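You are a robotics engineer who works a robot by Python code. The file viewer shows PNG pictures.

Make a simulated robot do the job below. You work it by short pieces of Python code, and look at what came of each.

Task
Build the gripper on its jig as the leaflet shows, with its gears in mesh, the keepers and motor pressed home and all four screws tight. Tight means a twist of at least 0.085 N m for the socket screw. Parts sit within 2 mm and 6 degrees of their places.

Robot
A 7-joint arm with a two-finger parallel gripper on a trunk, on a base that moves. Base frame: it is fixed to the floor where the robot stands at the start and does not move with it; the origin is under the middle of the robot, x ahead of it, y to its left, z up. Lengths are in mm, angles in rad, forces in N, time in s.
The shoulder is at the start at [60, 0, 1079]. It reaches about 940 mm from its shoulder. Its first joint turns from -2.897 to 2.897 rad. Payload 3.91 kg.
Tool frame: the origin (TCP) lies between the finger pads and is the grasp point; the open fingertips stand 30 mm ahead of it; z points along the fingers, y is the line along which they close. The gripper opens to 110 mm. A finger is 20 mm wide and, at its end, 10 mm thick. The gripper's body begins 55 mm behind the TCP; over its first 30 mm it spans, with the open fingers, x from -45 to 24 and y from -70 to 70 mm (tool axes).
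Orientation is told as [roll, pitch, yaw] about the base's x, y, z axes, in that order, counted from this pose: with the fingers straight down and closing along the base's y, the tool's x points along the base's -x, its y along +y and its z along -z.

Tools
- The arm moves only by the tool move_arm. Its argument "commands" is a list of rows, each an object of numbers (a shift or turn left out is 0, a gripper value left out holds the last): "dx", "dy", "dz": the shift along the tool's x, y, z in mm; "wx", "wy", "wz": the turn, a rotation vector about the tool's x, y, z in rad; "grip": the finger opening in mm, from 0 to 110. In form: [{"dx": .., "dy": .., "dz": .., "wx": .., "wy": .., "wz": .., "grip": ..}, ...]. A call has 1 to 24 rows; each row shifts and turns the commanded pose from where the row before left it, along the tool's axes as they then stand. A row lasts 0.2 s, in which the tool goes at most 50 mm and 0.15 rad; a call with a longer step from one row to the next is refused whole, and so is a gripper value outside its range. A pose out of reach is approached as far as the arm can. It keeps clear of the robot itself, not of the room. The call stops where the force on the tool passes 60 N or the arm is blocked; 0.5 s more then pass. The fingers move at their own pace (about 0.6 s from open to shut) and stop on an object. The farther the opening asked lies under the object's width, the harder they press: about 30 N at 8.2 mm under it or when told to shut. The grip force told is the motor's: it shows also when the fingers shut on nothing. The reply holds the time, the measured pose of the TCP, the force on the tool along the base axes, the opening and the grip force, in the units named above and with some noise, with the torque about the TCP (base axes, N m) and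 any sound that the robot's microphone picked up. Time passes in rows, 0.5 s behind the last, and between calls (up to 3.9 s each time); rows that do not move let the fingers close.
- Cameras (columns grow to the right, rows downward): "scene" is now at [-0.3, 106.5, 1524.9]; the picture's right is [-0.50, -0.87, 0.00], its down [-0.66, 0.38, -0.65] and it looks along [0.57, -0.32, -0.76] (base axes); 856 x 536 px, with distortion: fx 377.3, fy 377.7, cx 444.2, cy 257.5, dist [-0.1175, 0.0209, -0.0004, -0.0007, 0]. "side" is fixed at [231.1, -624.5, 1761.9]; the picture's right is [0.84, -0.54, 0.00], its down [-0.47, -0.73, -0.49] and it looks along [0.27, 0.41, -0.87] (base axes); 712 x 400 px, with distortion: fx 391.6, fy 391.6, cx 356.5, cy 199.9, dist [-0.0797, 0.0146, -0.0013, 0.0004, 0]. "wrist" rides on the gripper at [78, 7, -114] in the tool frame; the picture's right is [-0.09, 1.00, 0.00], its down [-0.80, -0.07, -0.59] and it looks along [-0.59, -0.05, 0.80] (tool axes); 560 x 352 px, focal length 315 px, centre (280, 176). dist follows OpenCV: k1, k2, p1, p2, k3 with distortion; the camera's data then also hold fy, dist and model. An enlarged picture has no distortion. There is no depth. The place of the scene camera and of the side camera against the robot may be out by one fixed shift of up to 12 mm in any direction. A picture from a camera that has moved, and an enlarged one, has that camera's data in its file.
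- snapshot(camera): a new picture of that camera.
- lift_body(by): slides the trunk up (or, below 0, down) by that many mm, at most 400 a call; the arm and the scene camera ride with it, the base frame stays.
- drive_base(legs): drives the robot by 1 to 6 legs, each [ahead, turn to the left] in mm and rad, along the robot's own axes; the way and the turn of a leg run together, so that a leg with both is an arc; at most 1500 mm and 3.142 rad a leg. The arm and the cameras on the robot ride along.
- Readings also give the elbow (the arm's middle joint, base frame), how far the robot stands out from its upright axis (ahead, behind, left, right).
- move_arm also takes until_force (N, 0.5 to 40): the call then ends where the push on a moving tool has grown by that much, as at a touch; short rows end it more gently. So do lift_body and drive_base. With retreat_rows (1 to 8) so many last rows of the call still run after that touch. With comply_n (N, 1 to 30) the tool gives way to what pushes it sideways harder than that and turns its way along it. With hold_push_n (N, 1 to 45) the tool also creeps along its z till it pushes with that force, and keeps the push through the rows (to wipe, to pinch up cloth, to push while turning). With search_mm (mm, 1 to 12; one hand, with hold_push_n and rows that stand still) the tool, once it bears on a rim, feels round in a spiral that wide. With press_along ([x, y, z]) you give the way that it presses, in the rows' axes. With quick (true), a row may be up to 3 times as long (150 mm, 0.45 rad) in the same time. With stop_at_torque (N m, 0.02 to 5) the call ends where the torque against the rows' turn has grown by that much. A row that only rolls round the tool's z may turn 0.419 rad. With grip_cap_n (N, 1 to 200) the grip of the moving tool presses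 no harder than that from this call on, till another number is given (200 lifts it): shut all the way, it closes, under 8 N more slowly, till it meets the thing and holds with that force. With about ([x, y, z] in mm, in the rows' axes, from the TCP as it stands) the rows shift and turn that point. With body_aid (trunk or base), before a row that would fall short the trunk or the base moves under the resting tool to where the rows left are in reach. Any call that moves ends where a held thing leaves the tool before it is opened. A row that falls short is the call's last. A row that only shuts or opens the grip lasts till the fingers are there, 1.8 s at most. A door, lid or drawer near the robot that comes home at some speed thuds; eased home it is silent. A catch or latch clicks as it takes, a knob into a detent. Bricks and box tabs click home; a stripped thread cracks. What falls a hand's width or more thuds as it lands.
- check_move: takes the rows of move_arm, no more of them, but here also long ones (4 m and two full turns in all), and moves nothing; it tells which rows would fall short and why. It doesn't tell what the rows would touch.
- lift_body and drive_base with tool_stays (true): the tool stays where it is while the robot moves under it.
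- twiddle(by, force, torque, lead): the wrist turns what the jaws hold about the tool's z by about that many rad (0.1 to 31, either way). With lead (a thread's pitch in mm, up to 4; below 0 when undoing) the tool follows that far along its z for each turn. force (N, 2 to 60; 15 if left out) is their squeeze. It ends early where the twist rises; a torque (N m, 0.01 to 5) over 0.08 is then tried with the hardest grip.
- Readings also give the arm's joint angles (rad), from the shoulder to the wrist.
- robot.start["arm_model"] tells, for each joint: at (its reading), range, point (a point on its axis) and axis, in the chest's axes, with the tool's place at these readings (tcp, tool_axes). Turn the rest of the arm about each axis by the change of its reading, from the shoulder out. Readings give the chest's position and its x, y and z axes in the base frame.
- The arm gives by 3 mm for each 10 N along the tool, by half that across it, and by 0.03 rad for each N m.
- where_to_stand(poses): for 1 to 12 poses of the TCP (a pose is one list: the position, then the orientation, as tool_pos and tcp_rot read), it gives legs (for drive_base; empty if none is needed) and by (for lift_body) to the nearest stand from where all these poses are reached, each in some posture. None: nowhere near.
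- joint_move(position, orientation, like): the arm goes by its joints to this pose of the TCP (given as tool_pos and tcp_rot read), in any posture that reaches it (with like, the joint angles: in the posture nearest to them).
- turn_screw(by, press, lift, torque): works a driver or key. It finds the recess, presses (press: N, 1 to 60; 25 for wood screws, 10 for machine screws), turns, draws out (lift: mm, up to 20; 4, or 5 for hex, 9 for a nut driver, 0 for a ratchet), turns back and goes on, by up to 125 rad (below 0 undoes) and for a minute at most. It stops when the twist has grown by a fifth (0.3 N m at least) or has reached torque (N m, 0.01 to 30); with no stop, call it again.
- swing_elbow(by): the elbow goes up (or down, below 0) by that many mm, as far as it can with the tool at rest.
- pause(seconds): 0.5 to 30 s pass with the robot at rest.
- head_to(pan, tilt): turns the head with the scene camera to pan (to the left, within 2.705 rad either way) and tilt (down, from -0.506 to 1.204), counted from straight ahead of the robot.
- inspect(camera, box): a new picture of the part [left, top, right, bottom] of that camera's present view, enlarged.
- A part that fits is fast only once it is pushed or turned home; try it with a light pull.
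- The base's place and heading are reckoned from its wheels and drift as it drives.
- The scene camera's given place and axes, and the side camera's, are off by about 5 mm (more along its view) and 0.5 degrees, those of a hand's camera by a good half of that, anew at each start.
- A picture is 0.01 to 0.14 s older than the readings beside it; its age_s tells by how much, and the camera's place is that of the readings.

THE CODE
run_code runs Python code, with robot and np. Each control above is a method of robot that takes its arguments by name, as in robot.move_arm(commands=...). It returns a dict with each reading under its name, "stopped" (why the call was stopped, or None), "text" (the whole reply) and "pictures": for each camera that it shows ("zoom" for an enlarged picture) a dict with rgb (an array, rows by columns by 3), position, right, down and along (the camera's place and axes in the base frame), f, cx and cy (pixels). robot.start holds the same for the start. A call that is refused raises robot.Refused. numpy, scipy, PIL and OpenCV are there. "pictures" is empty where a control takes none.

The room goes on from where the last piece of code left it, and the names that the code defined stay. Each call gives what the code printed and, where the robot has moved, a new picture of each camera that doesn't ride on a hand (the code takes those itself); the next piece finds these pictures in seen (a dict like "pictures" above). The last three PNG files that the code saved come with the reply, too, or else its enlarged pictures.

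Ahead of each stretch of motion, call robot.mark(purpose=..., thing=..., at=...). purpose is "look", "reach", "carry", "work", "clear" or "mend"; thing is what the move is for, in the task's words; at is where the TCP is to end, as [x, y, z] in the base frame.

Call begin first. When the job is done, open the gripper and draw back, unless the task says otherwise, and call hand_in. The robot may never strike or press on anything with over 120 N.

Request:
begin()

```text
The code runs in /workdir/runs/start0.
t: 0.0
tool_pos: [212.5, -268.6, 1100.5]
tcp_rot: [-0.002, 0.0, 0.001]
ft_force: [-0.6, -1.1, -0.6]
ft_torque: [-0.01, 0.01, -0.02]
opening: 110.2
grasp_force: 0.1
joint angles: [0.054, -0.201, -0.892, 2.251, -0.183, 1.025, -0.84]
elbow: [5.9, -28.6, 1456.9]
trunk travel left (down, up): [-524.0, 86.0]
robot x, y, heading: [0.4, 1.7, -0.003]
stands out: [270.0, 250.0, 258.0, 338.0]
chest position: [0.3, -0.1, 1078.1]
chest axes: [[1.0, 0.0, 0.0], [0.0, 1.0, 0.0], [0.0, 0.0, 1.0]]
head pan, tilt: [-0.518, 0.86]
at 0 s; pictures: scene, side
```

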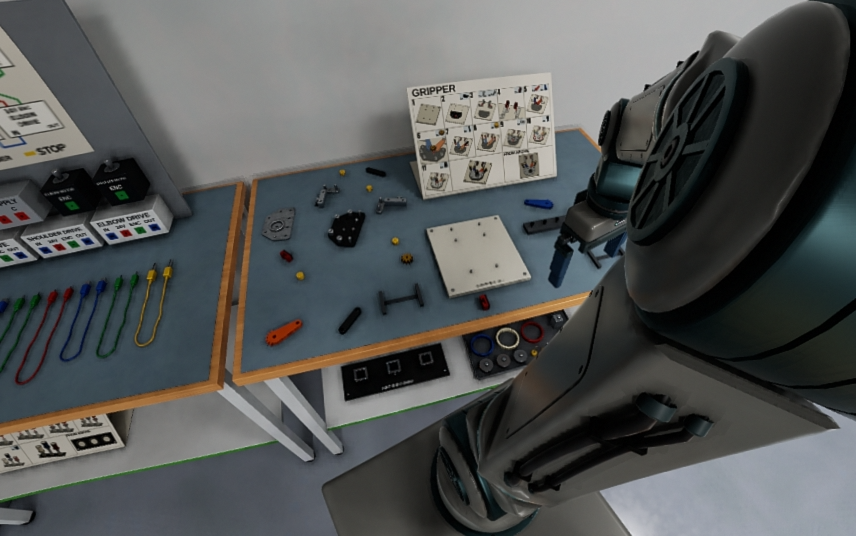

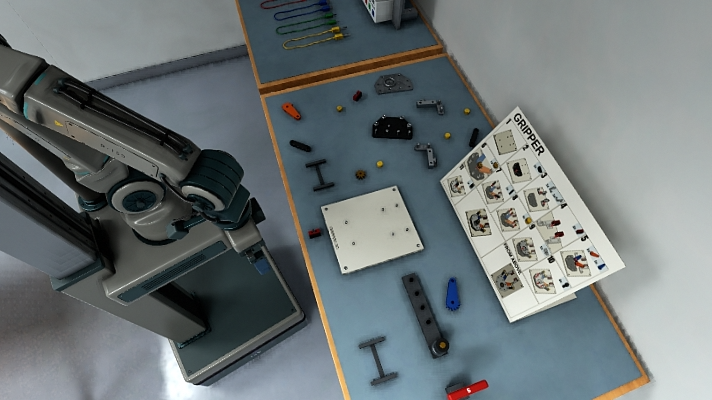

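```python
from PIL import Image
import cv2
print(robot.start.keys())
print(robot.start['arm_model'])
print(robot.start['text'])
def save(p,name,scale=1):
    im=Image.fromarray(p['rgb'] if isinstance(p,dict) else p)
    if scale!=1: im=im.resize((int(im.width*scale),int(im.height*scale)),Image.LANCZOS)
    im.save(name)
r=robot.inspect(camera='scene',box=[400,65,565,205])
print({k:(v.shape if k=='rgb' else v) for k,v in r['pictures']['zoom'].items()})
save(r['pictures']['zoom'],'a.png')
r=robot.inspect(camera='side',box=[435,100,630,330])
save(r['pictures']['zoom'],'b.png')
r=robot.snapshot(camera='wrist')
print({k:(v.shape if k=='rgb' else v) for k,v in r['pictures']['wrist'].items()})
save(r['pictures']['wrist'],'c.png')
```

```text
dict_keys(['stopped', 'text', 't', 'tool_pos', 'tcp_rot', 'ft_force', 'ft_torque', 'opening', 'grasp_force', 'joint angles', 'elbow', 'trunk travel left (down, up)', 'robot x, y, heading', 'stands out', 'chest position', 'chest axes', 'head pan, tilt', 'pictures', 'arm_model'])
{'at': [0.05358, -0.20124, -0.89239, 2.252, -0.18309, 1.02433, -0.84003], 'range': [[-2.86234, 2.86234], [-1.46608, 2.05949], [-2.56563, 2.56563], [0.03491, 2.56563], [-2.86234, 2.86234], [-2.00713, 2.00713], [-3.00197, 3.00197]], 'point': [[60.0, 0.0, -159.9], [60.0, 0.0, 0.1], [37.3, 1.2, 111.8], [5.8, -26.6, 377.1], [77.5, -116.8, 350.7], [213.2, -268.2, 227.0], [213.2, -268.2, 157.0]], 'axis': [[0.0, 0.0, -1.0], [0.0536, 0.9986, 0.0], [-0.1995, 0.0107, 0.9798], [0.7954, 0.5858, 0.1556], [0.5702, -0.6363, -0.5196], [0.7447, 0.6674, 0.0], [0.0, 0.0, -1.0]], 'slides': [False, False, False, False, False, False, False], 'tcp': [213.2, -268.2, 22.0], 'tool_axes': [[-1.0, 0.0, 0.0], [0.0, 1.0, 0.0], [0.0, 0.0, -1.0]]}
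t: 0.0
tool_pos: [212.5, -268.6, 1100.5]
tcp_rot: [-0.002, 0.0, 0.001]
ft_force: [-0.6, -1.1, -0.6]
ft_torque: [-0.01, 0.01, -0.02]
opening: 110.2
grasp_force: 0.1
joint angles: [0.054, -0.201, -0.892, 2.251, -0.183, 1.025, -0.84]
elbow: [5.9, -28.6, 1456.9]
trunk travel left (down, up): [-524.0, 86.0]
robot x, y, heading: [0.4, 1.7, -0.003]
stands out: [270.0, 250.0, 258.0, 338.0]
chest position: [0.3, -0.1, 1078.1]
chest axes: [[1.0, 0.0, 0.0], [0.0, 1.0, 0.0], [0.0, 0.0, 1.0]]
head pan, tilt: [-0.518, 0.86]
{'position': array([-3.0000e-01,  1.0650e+02,  1.5249e+03]), 'right': array([-0.4959, -0.8684,  0.    ]), 'down': array([-0.6584,  0.3761, -0.6519]), 'along': array([ 0.5661, -0.3233, -0.7583]), 'f': 1364.5, 'cx': 281.8, 'cy': 726.6, 'age_s': 0.085, 'rgb': (537, 856, 3)}
{'position': array([ 135.1, -262.4, 1215. ]), 'right': array([ 8.650e-02,  9.962e-01, -4.000e-04]), 'down': array([ 0.8019, -0.0694,  0.5935]), 'along': array([ 0.5912, -0.0516, -0.8049]), 'f': 315.0, 'cx': 280.0, 'cy': 176.0, 'age_s': 0.094, 'rgb': (352, 560, 3)}
at 0 s; pictures: a.png, b.png, c.png
```

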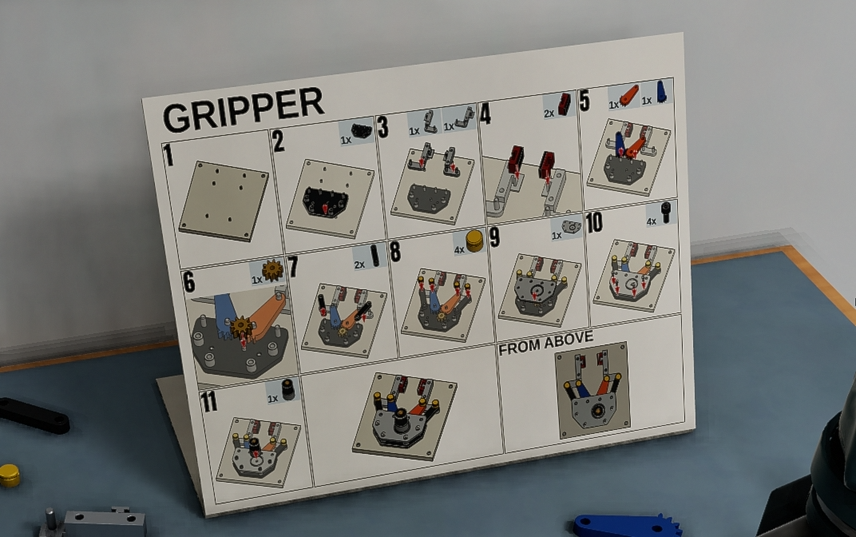

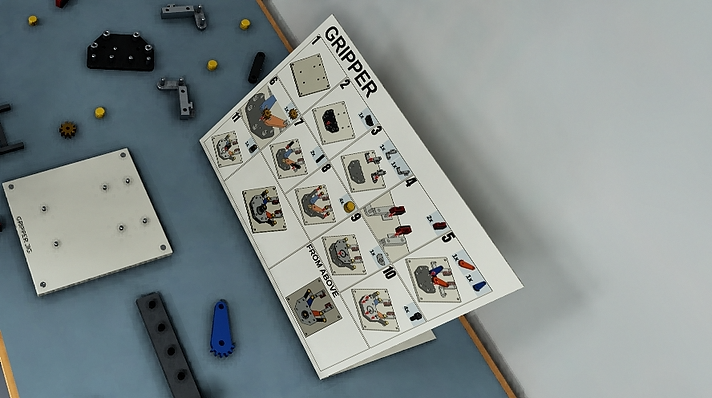

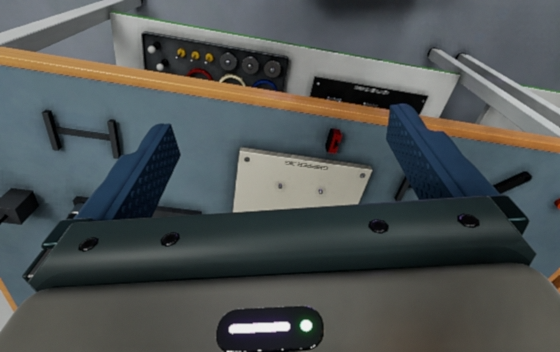

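```python
def zoom(cam,box,name=None,scale=1):
    r=robot.inspect(camera=cam,box=[int(round(b)) for b in box])
    p=r['pictures']['zoom']
    if name: save(p,name,scale)
    return p
p=zoom('scene',[405,85,485,135],'a.png',1.6); print(p['f'],p['rgb'].shape)
p=zoom('scene',[480,80,560,130],'b.png',1.6)
p=zoom('scene',[410,122,490,172],'c.png',1.6)
```

```text
3821.5 (537, 856, 3)
at 0 s; pictures: a.png, b.png, c.png
```

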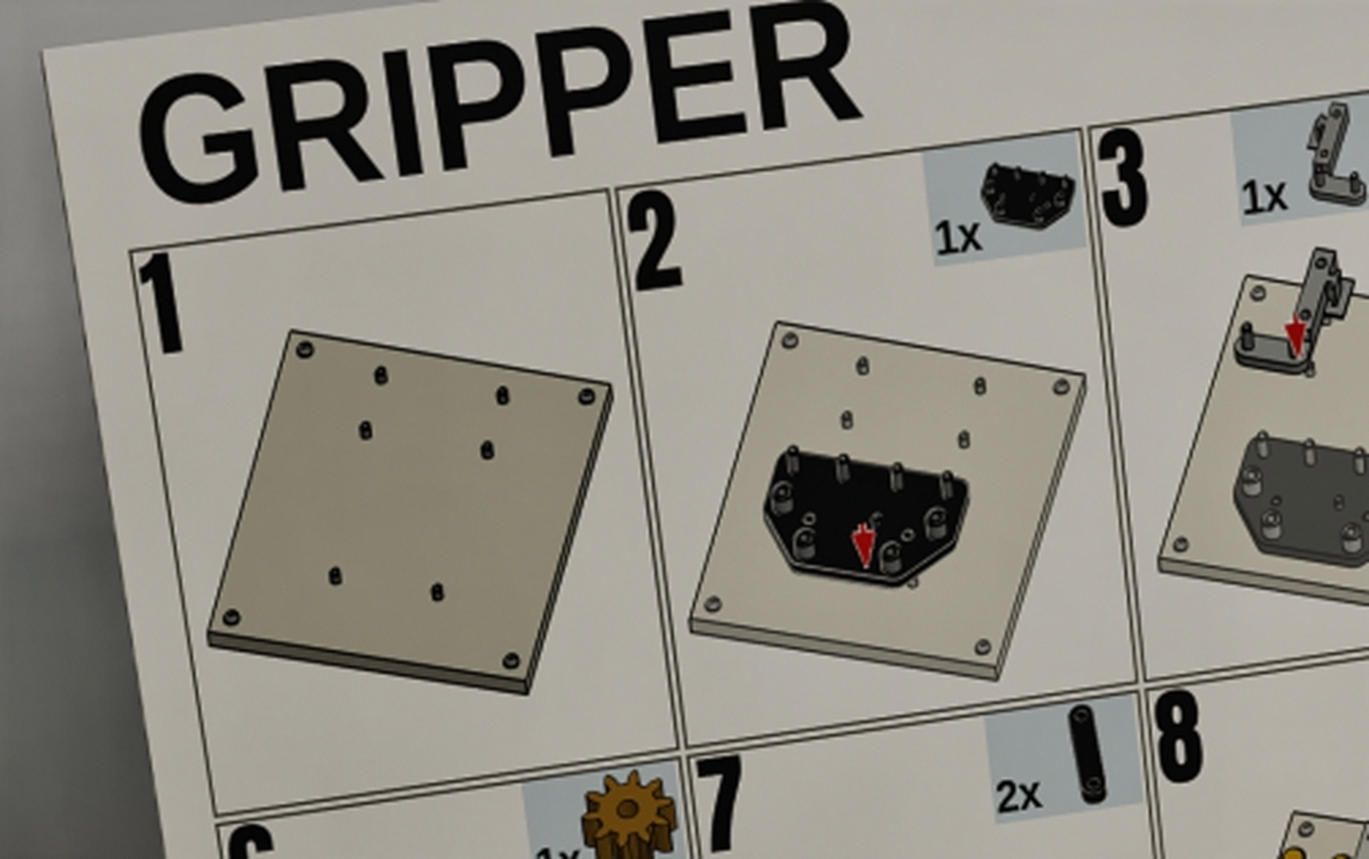

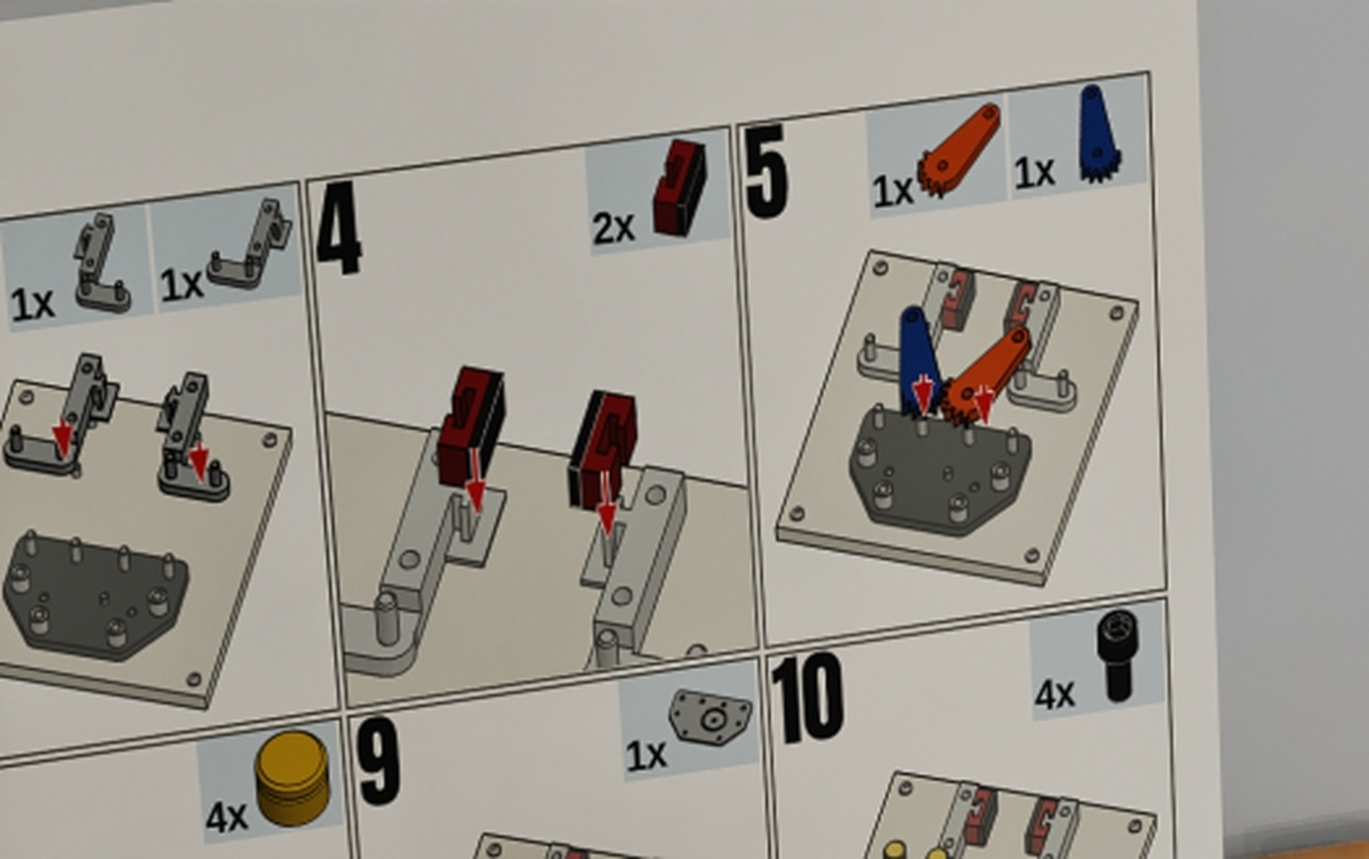

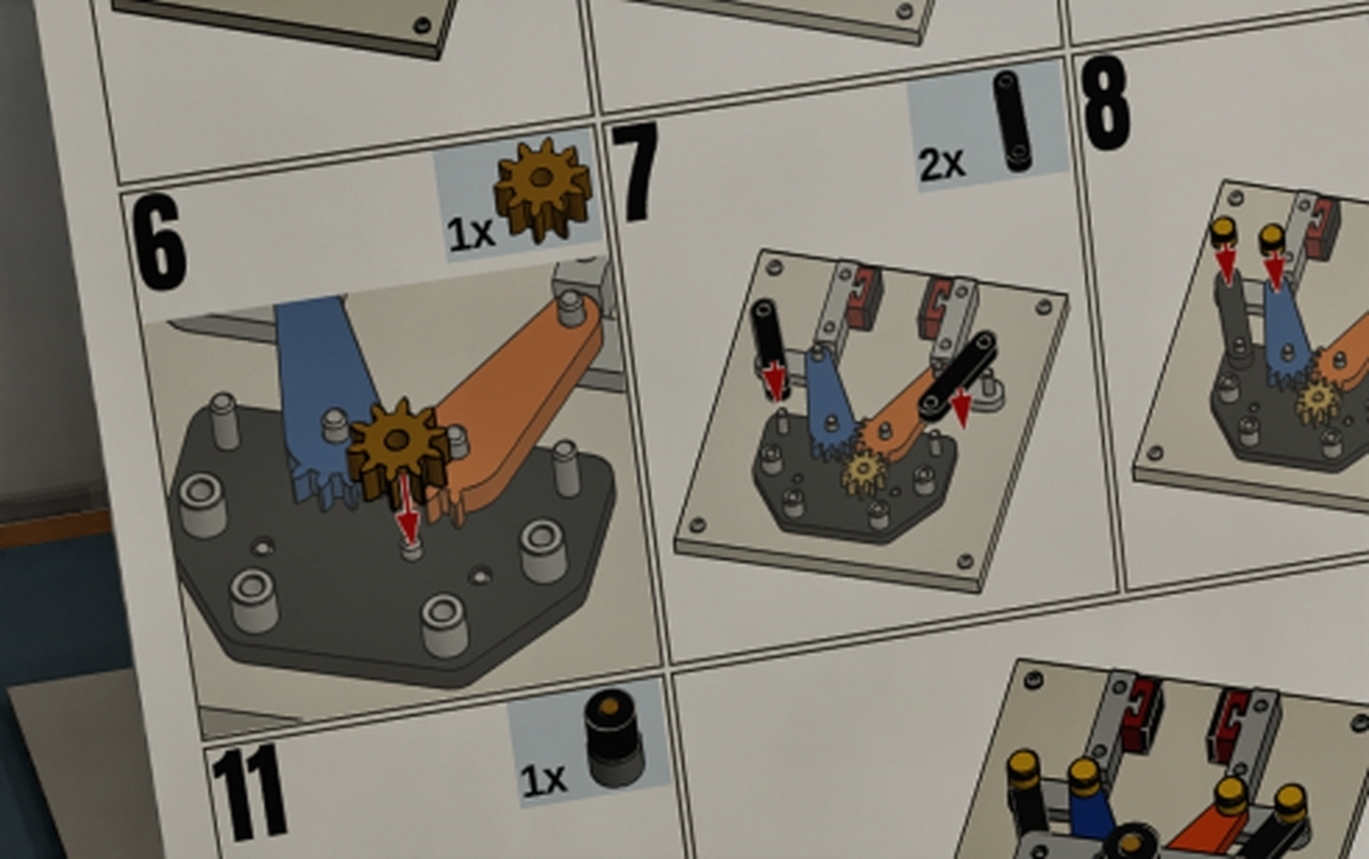

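```python
p=zoom('scene',[480,112,560,162],'a.png',1.6)
p=zoom('scene',[415,150,495,200],'b.png',1.6)
p=zoom('scene',[485,140,565,190],'c.png',1.6)
```

```text
at 0 s; pictures: a.png, b.png, c.png
```

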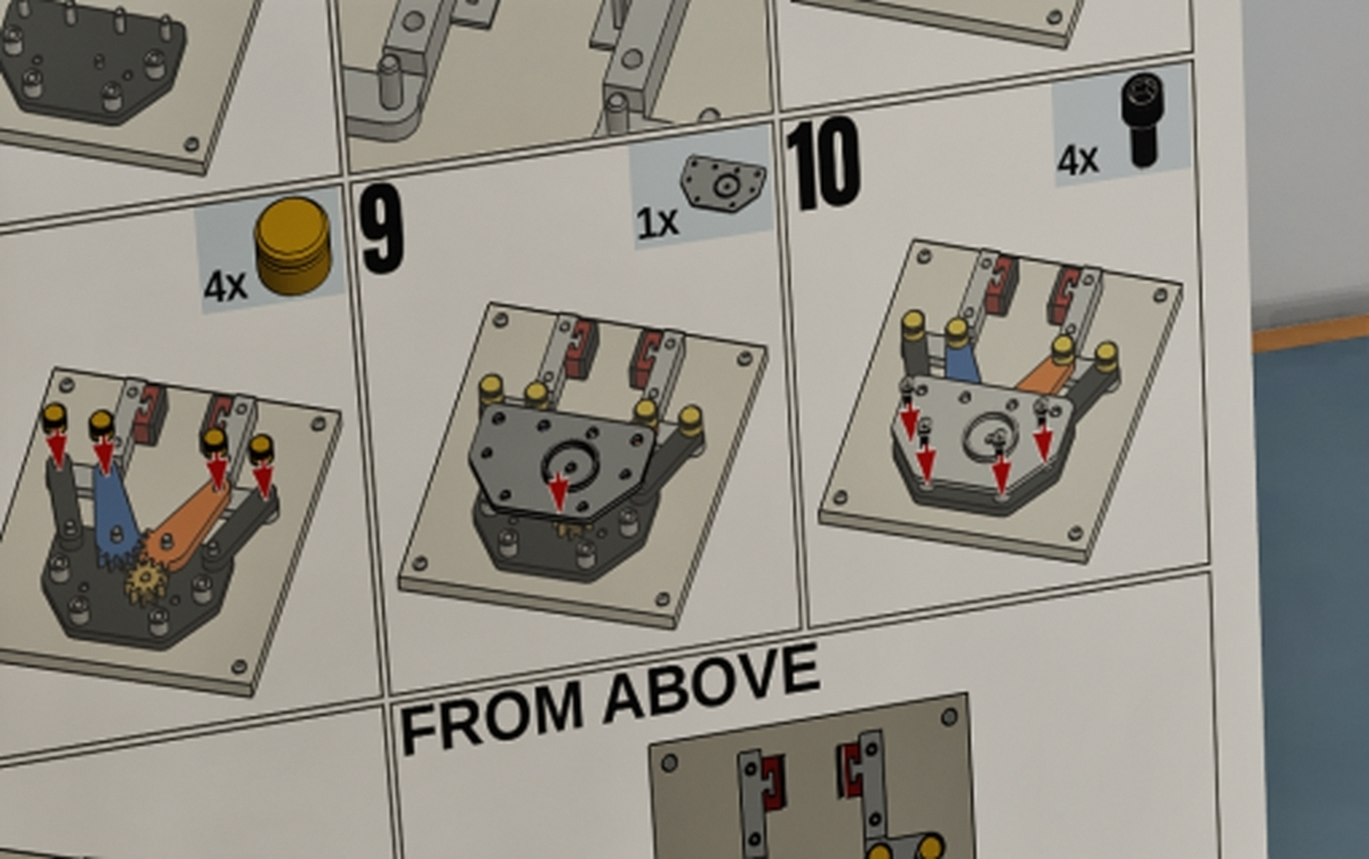

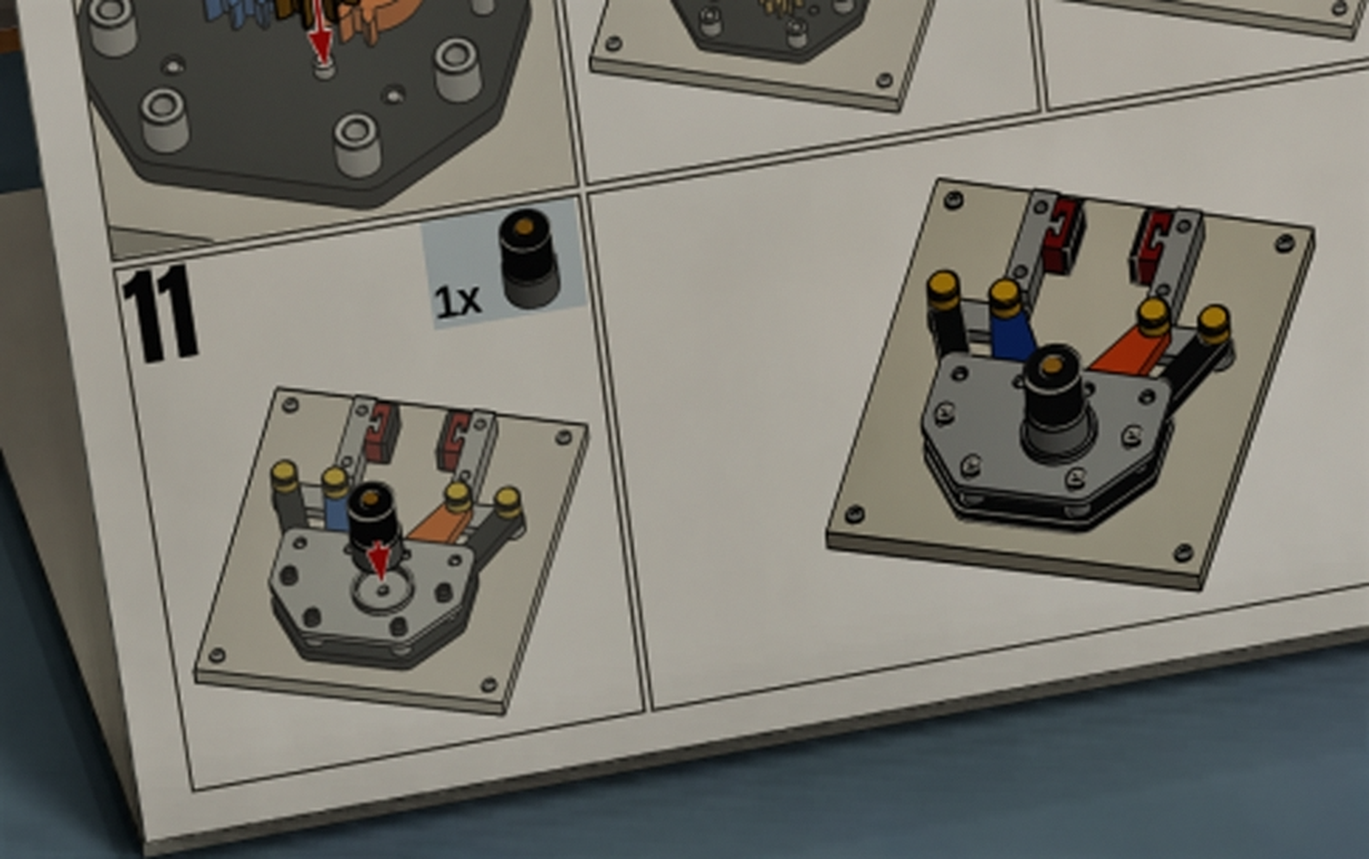

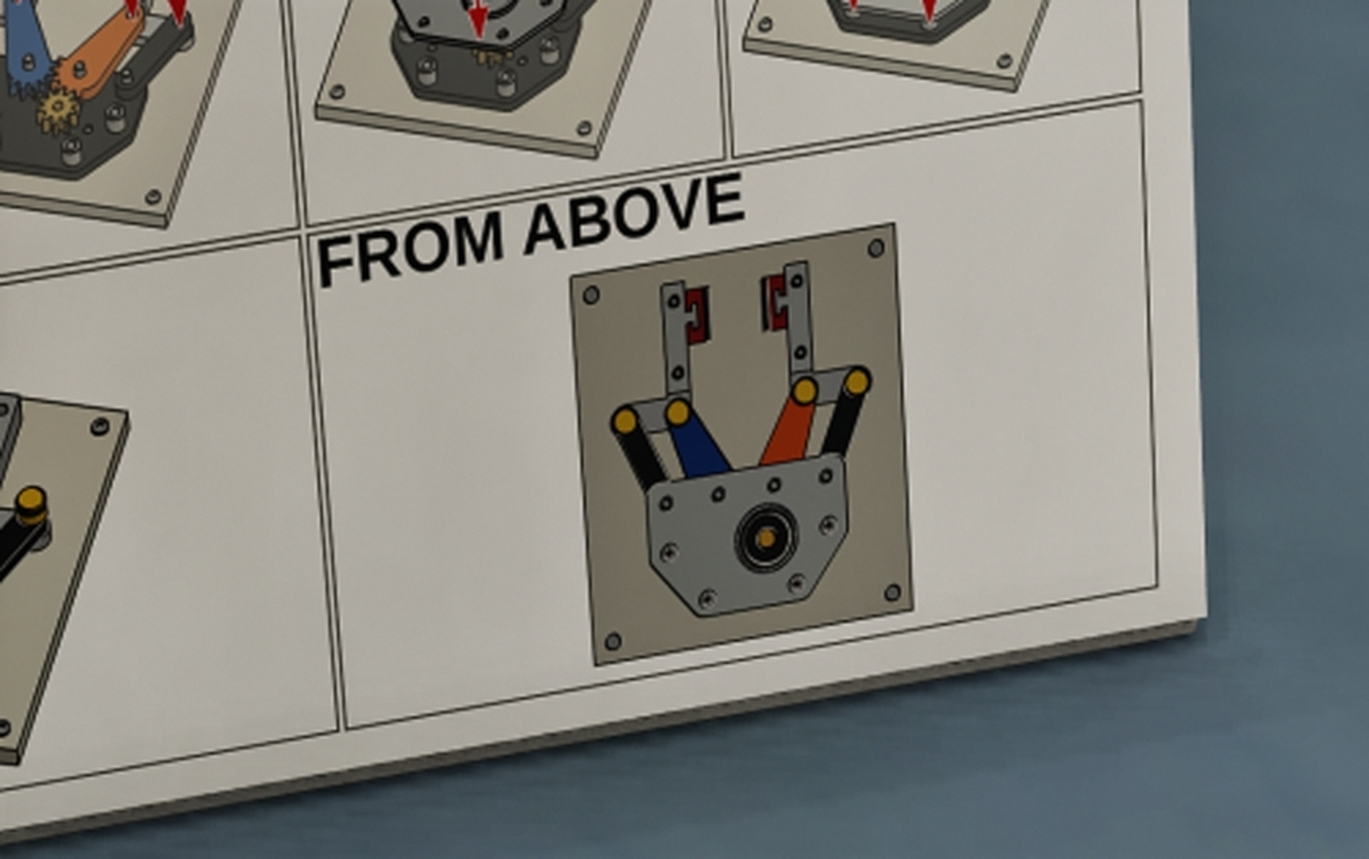

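```python
Z={}
Z['s1']=zoom('scene',[255,160,415,260],'a.png',1.6)
Z['s2']=zoom('scene',[255,245,435,357],'b.png',1.6)
Z['s3']=zoom('scene',[400,205,580,317],'c.png',1.6)
```

```text
at 0 s; pictures: a.png, b.png, c.png
```

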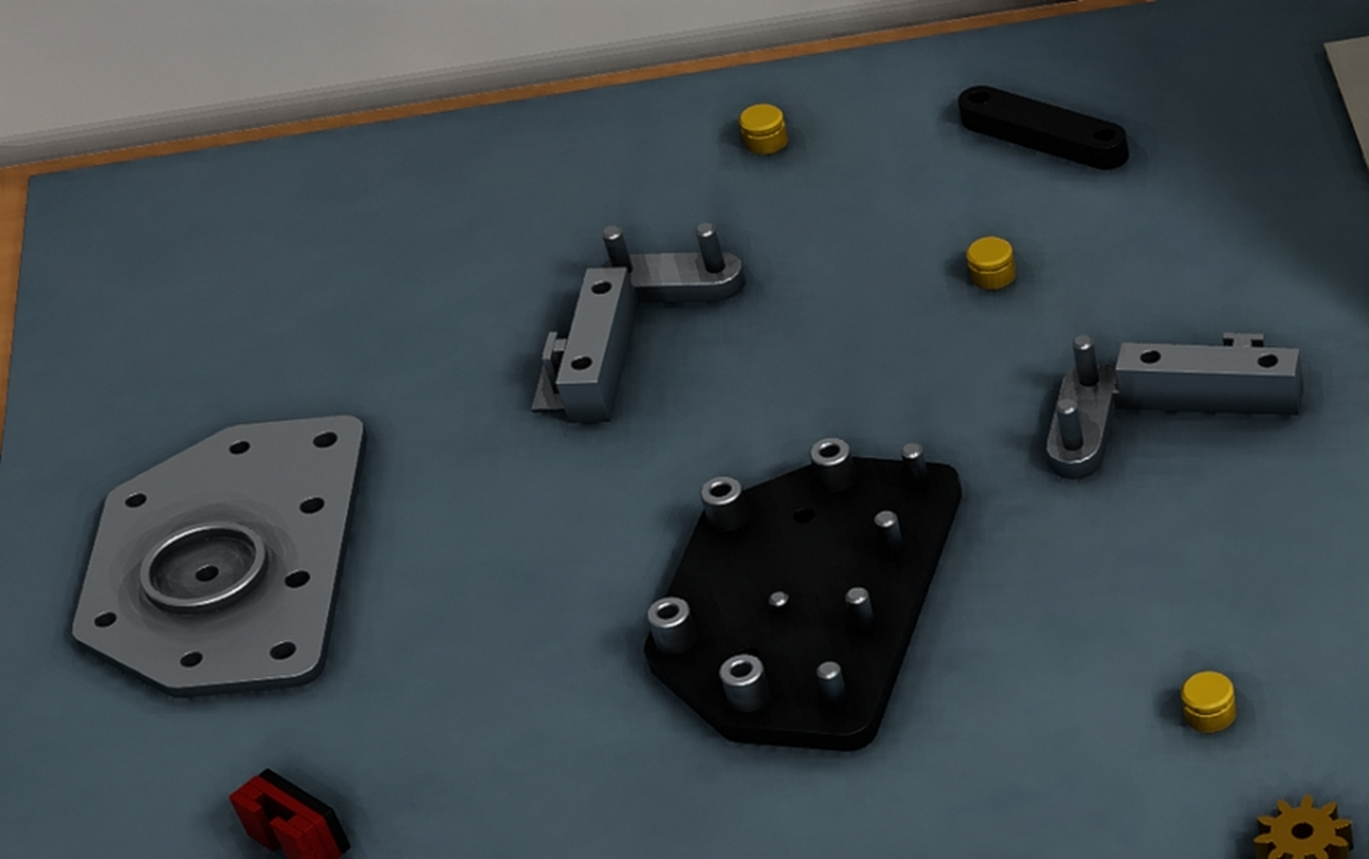

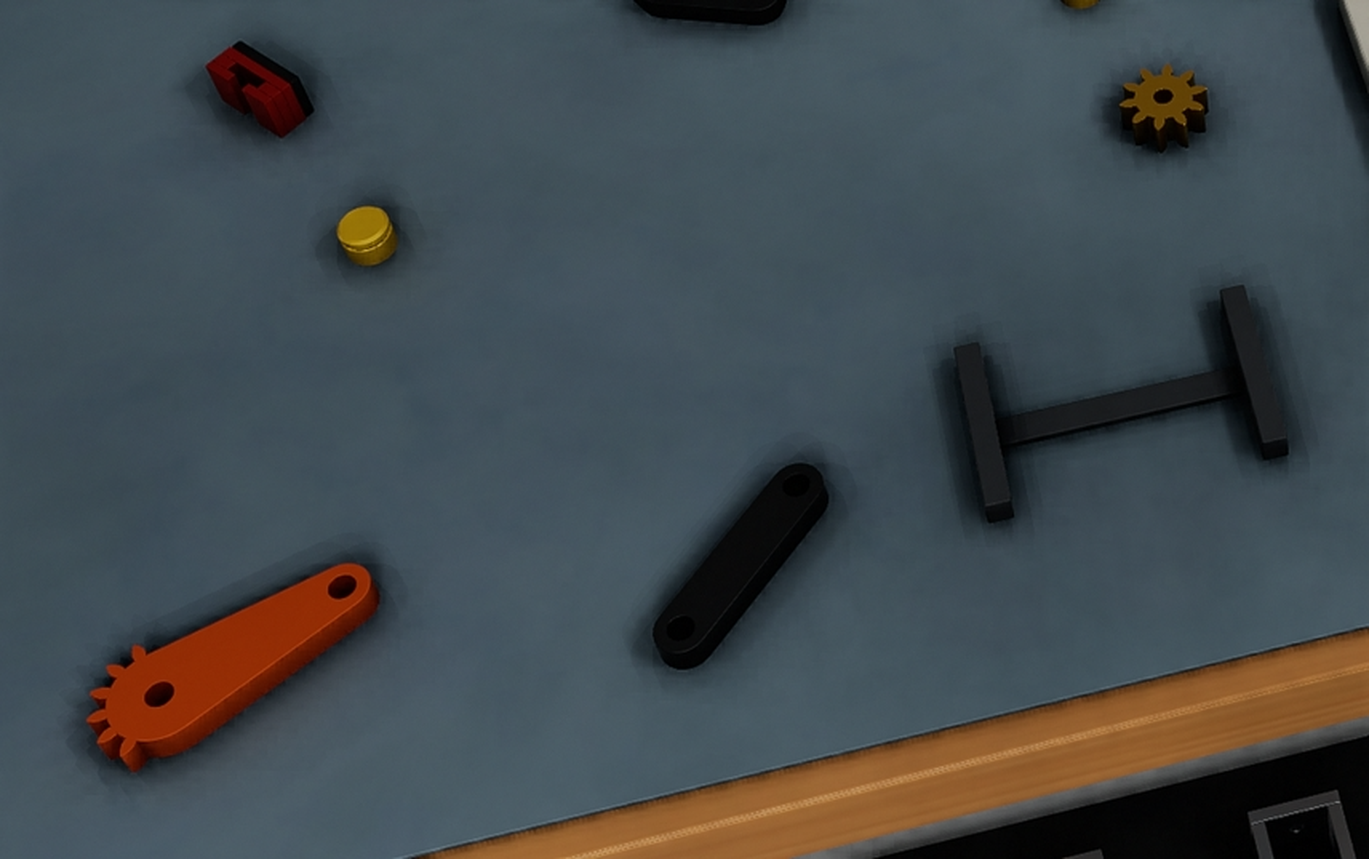

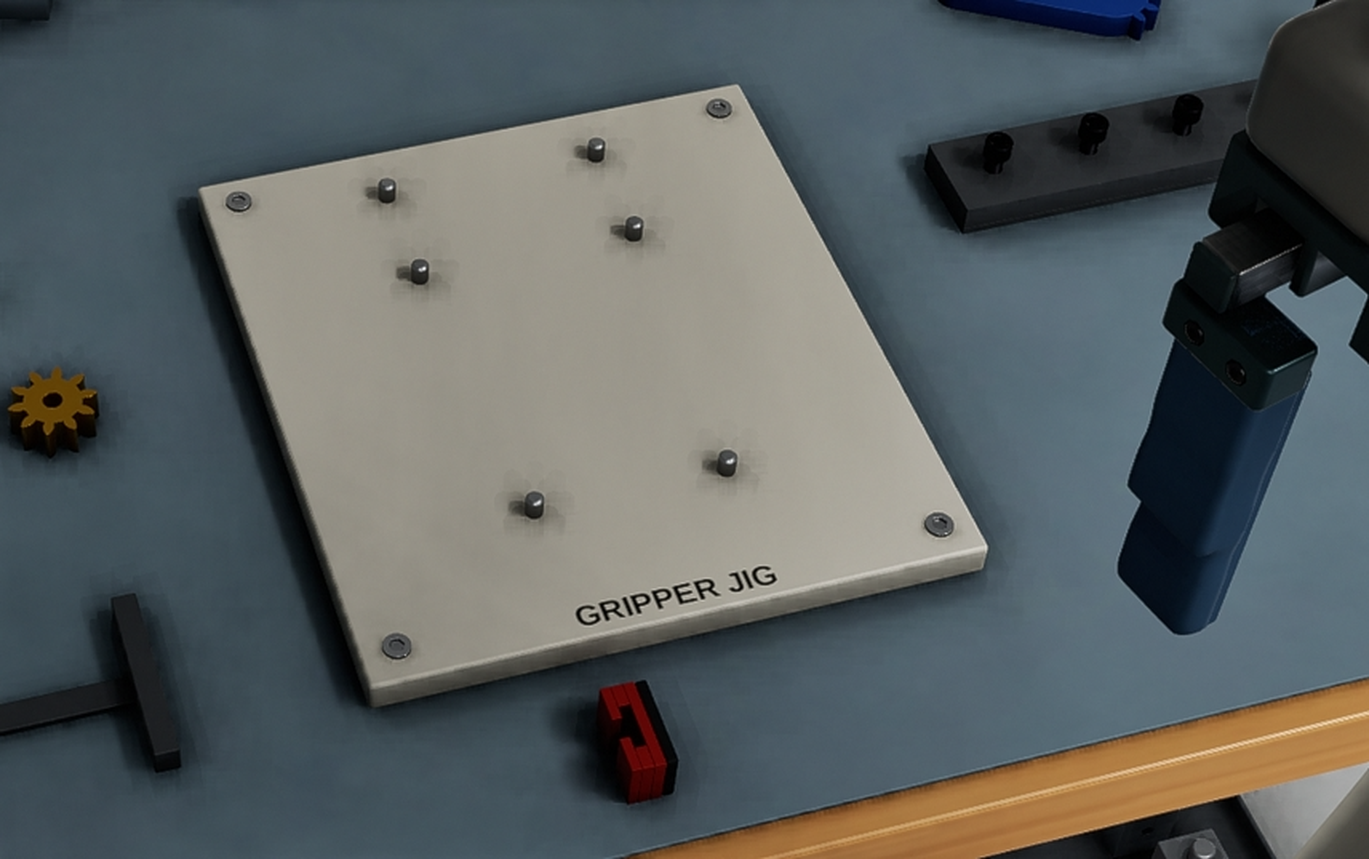

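```python
Z['d1']=zoom('side',[340,68,500,158],'a.png',1.9)
Z['d2']=zoom('side',[270,85,450,200],'b.png',1.9)
Z['d3']=zoom('side',[330,270,560,400],'c.png',1.9)
```

```text
at 0 s; pictures: a.png, b.png, c.png
```

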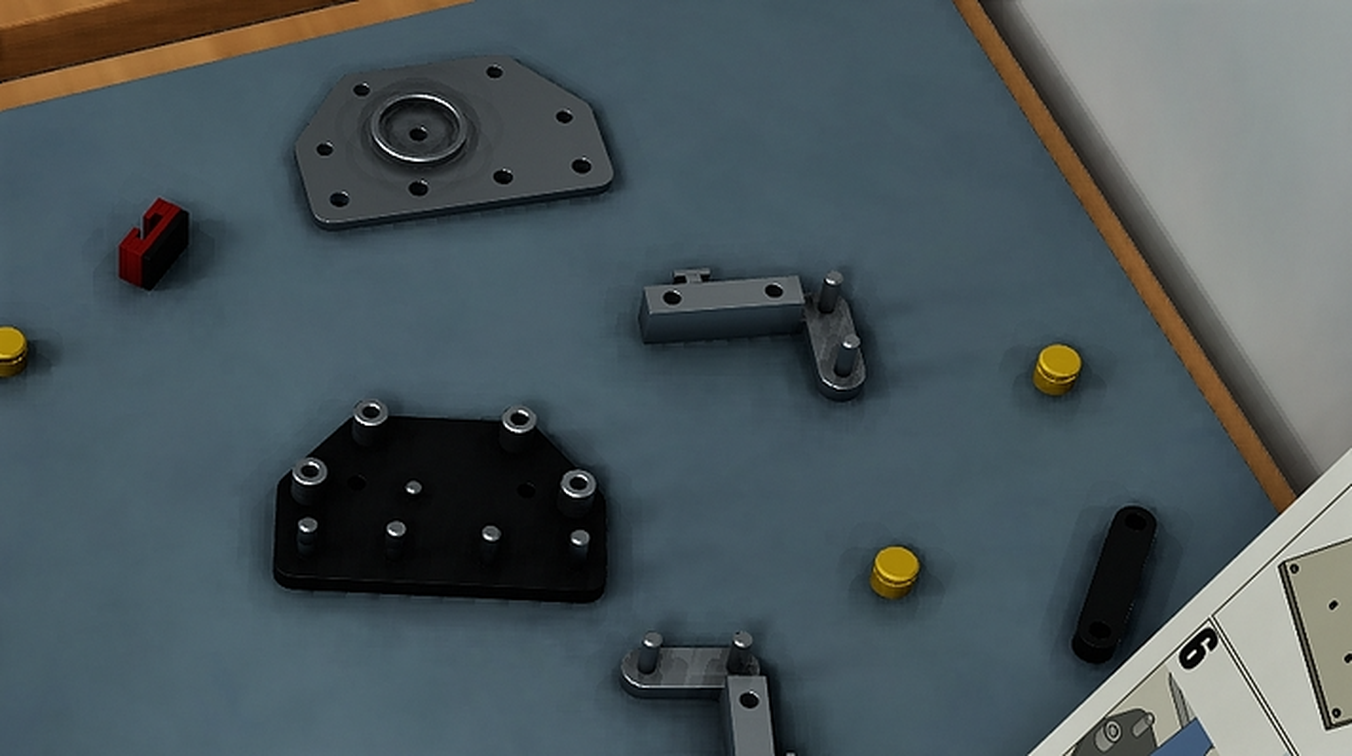

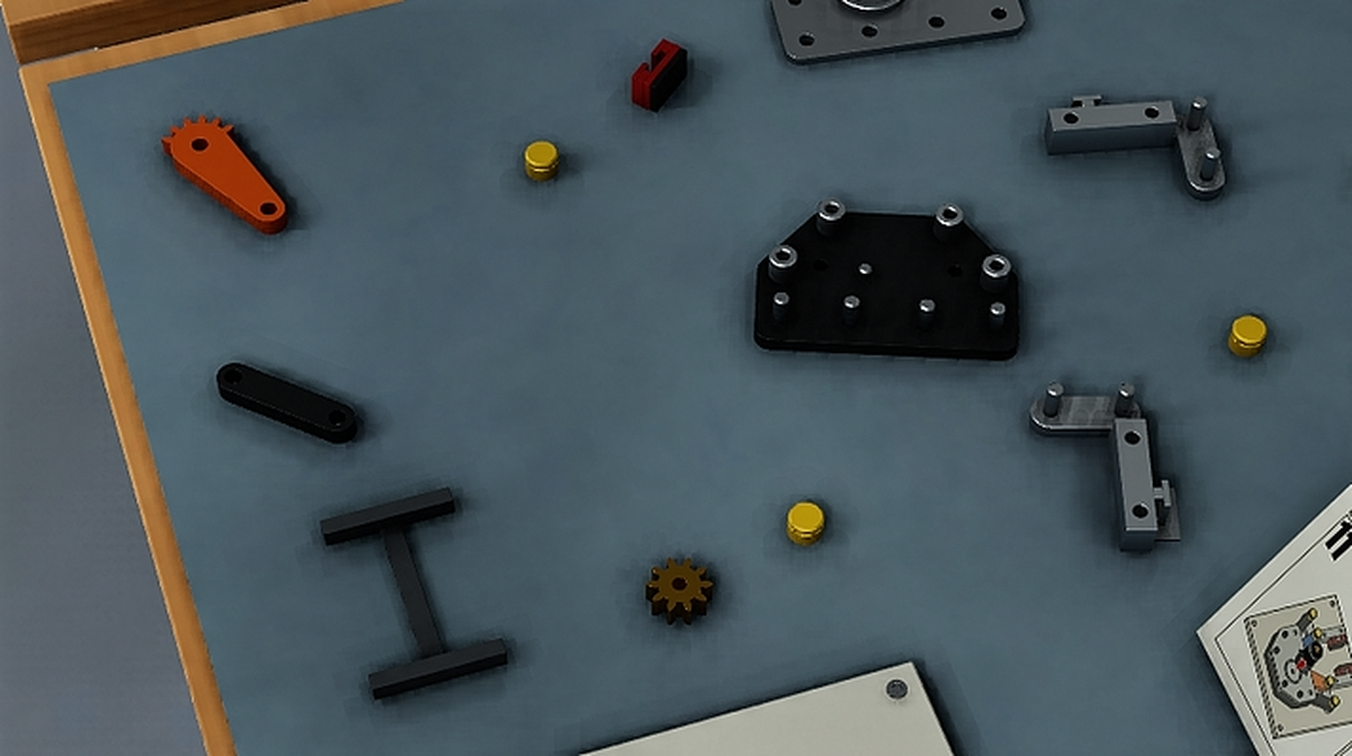

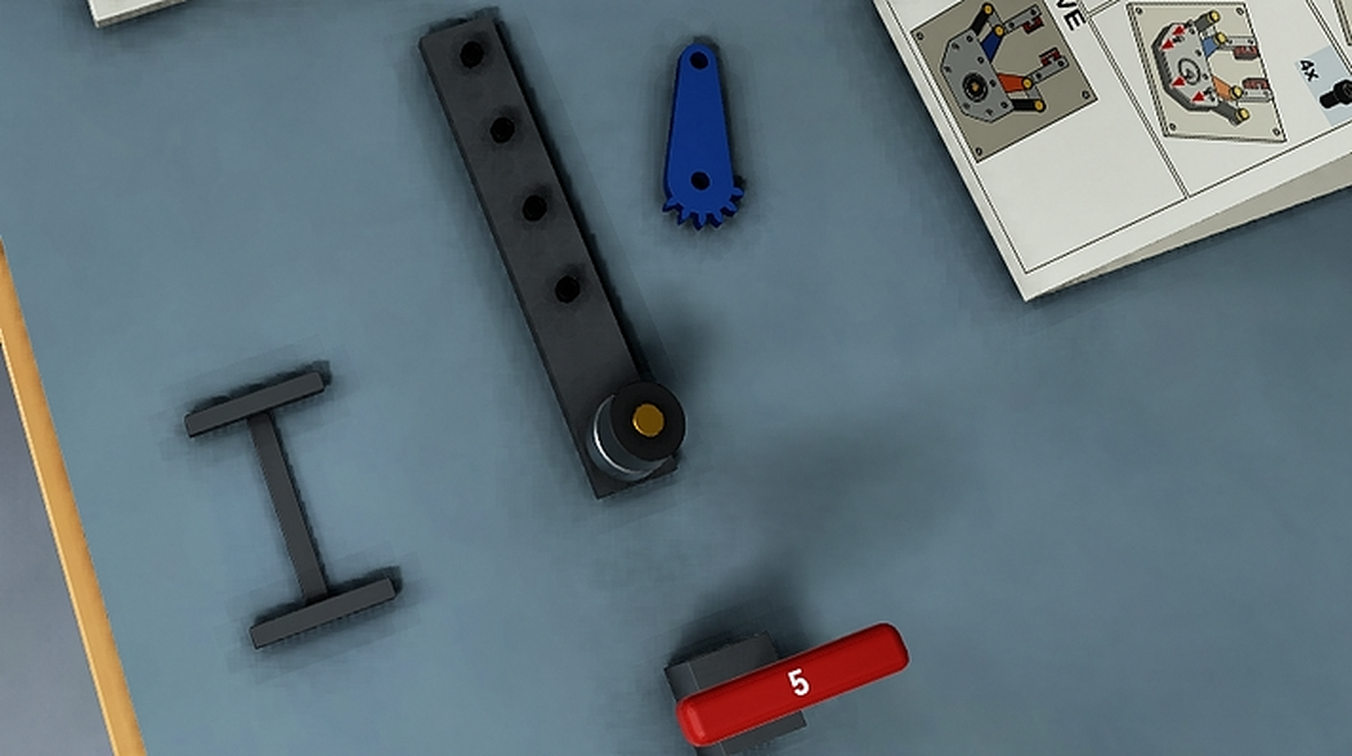

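```python
import time,datetime
def ray(p,u,v):
    d=np.array(p['right'])*(u-p['cx'])/p['f']+np.array(p['down'])*(v-p['cy'])/p['f']+np.array(p['along'])
    return np.array(p['position'],float),d/np.linalg.norm(d)
def tri(rs):
    A=np.zeros((3,3));b=np.zeros(3)
    for o,d in rs:
        M=np.eye(3)-np.outer(d,d);A+=M;b+=M@o
    X=np.linalg.solve(A,b)
    return X,[np.linalg.norm(np.cross(X-o,d)) for o,d in rs]
def onz(p,u,v,z):
    o,d=ray(p,u,v);return o+d*(z-o[2])/d[2]
def proj(p,X):
    X=np.asarray(X,float)-p['position']
    z=X@p['along'];return np.stack([p['cx']+p['f']*(X@p['right'])/z,p['cy']+p['f']*(X@p['down'])/z],-1)
np.set_printoptions(precision=2,suppress=True,linewidth=160)
for k in Z: print(k,Z[k]['f'],Z[k]['cx'],Z[k]['cy'],Z[k]['rgb'].shape,Z[k]['along'])
pairs=[('cover c',(207,573),(418,133)),('cover h1',(325,440),(582,166)),('cover h4',(283,651),(339,199)),('keeper far',(763,119),(1058,360)),('keeper2',(990,252),(896,563)),('post',(830,450),(578,484)),('post',(741,668),(309,471)),('fingerA h',(601,287),(774,290)),('fingerA h2',(581,363),(672,297))]
for n,a,b in pairs:
    X,e=tri([ray(Z['s1'],a[0]/1.6,a[1]/1.6),ray(Z['d1'],b[0]/1.9,b[1]/1.9)]);print(n,X,np.round(e,1))
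for n,a,b in [('orange piv',(159,693),(199,145)),('orange tip',(342,586),(268,208)),('gear',(1163,96),(679,583)),('link',(680,628),(232,375)),('link',(796,484),(337,416))]:
    X,e=tri([ray(Z['s2'],a[0]/1.6,a[1]/1.6),ray(Z['d2'],b[0]/1.9,b[1]/1.9)]);print(n,X,np.round(e,1))
for n,a,b in [('jig screw',(238,202),(897,689))]:
    X,e=tri([ray(Z['s3'],a[0]/1.6,a[1]/1.6),ray(Z['d2'],b[0]/1.9,b[1]/1.9)]);print(n,X,np.round(e,1))
Z['d4']=zoom('side',[300,175,480,276],'a.png',1.9)
Z['d5']=zoom('side',[410,333,530,400],'b.png',1.9)
Z['s4']=zoom('scene',[500,180,640,268],'c.png',1.6)
```

```text
s1 1933.0 1005.8 520.3 (537, 856, 3) [ 0.57 -0.32 -0.76]
s2 1724.5 898.1 61.5 (537, 856, 3) [ 0.57 -0.32 -0.76]
s3 1766.2 207.9 251.3 (537, 856, 3) [ 0.57 -0.32 -0.76]
d1 1688.4 76.7 578.5 (398, 712, 3) [ 0.27  0.41 -0.87]
d2 1341.4 343.7 397.3 (398, 712, 3) [ 0.27  0.41 -0.87]
d3 1121.3 90.7 -201.5 (398, 712, 3) [ 0.27  0.41 -0.87]
cover c [861.61 146.3  808.81] [0.5 0.5]
cover h1 [907.66  95.54 808.26] [0.3 0.3]
cover h4 [813.56 133.62 808.62] [0.5 0.5]
keeper far [994.81 -94.27 816.78] [0.5 0.5]
keeper2 [ 877.78 -138.12  817.59] [0.4 0.4]
post [795.48 -48.98 826.95] [0.2 0.2]
post [714.11  10.65 827.05] [0.3 0.3]
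fingerA h [920.61  -9.68 823.02] [0.1 0.1]
fingerA h2 [884.78   8.99 822.91] [0.3 0.3]
orange piv [518.43 233.63 813.46] [1. 1.]
orange tip [527.   178.48 814.44] [1.3 1.3]
gear [ 573.8  -113.98  820.28] [1.2 1.2]
link [463.43  96.83 816.19] [1.7 1.7]
link [492.75  49.52 816.7 ] [1.6 1.6]
jig screw [ 622.76 -210.45  821.05] [0.9 0.9]
at 0 s; pictures: a.png, b.png, c.png
```

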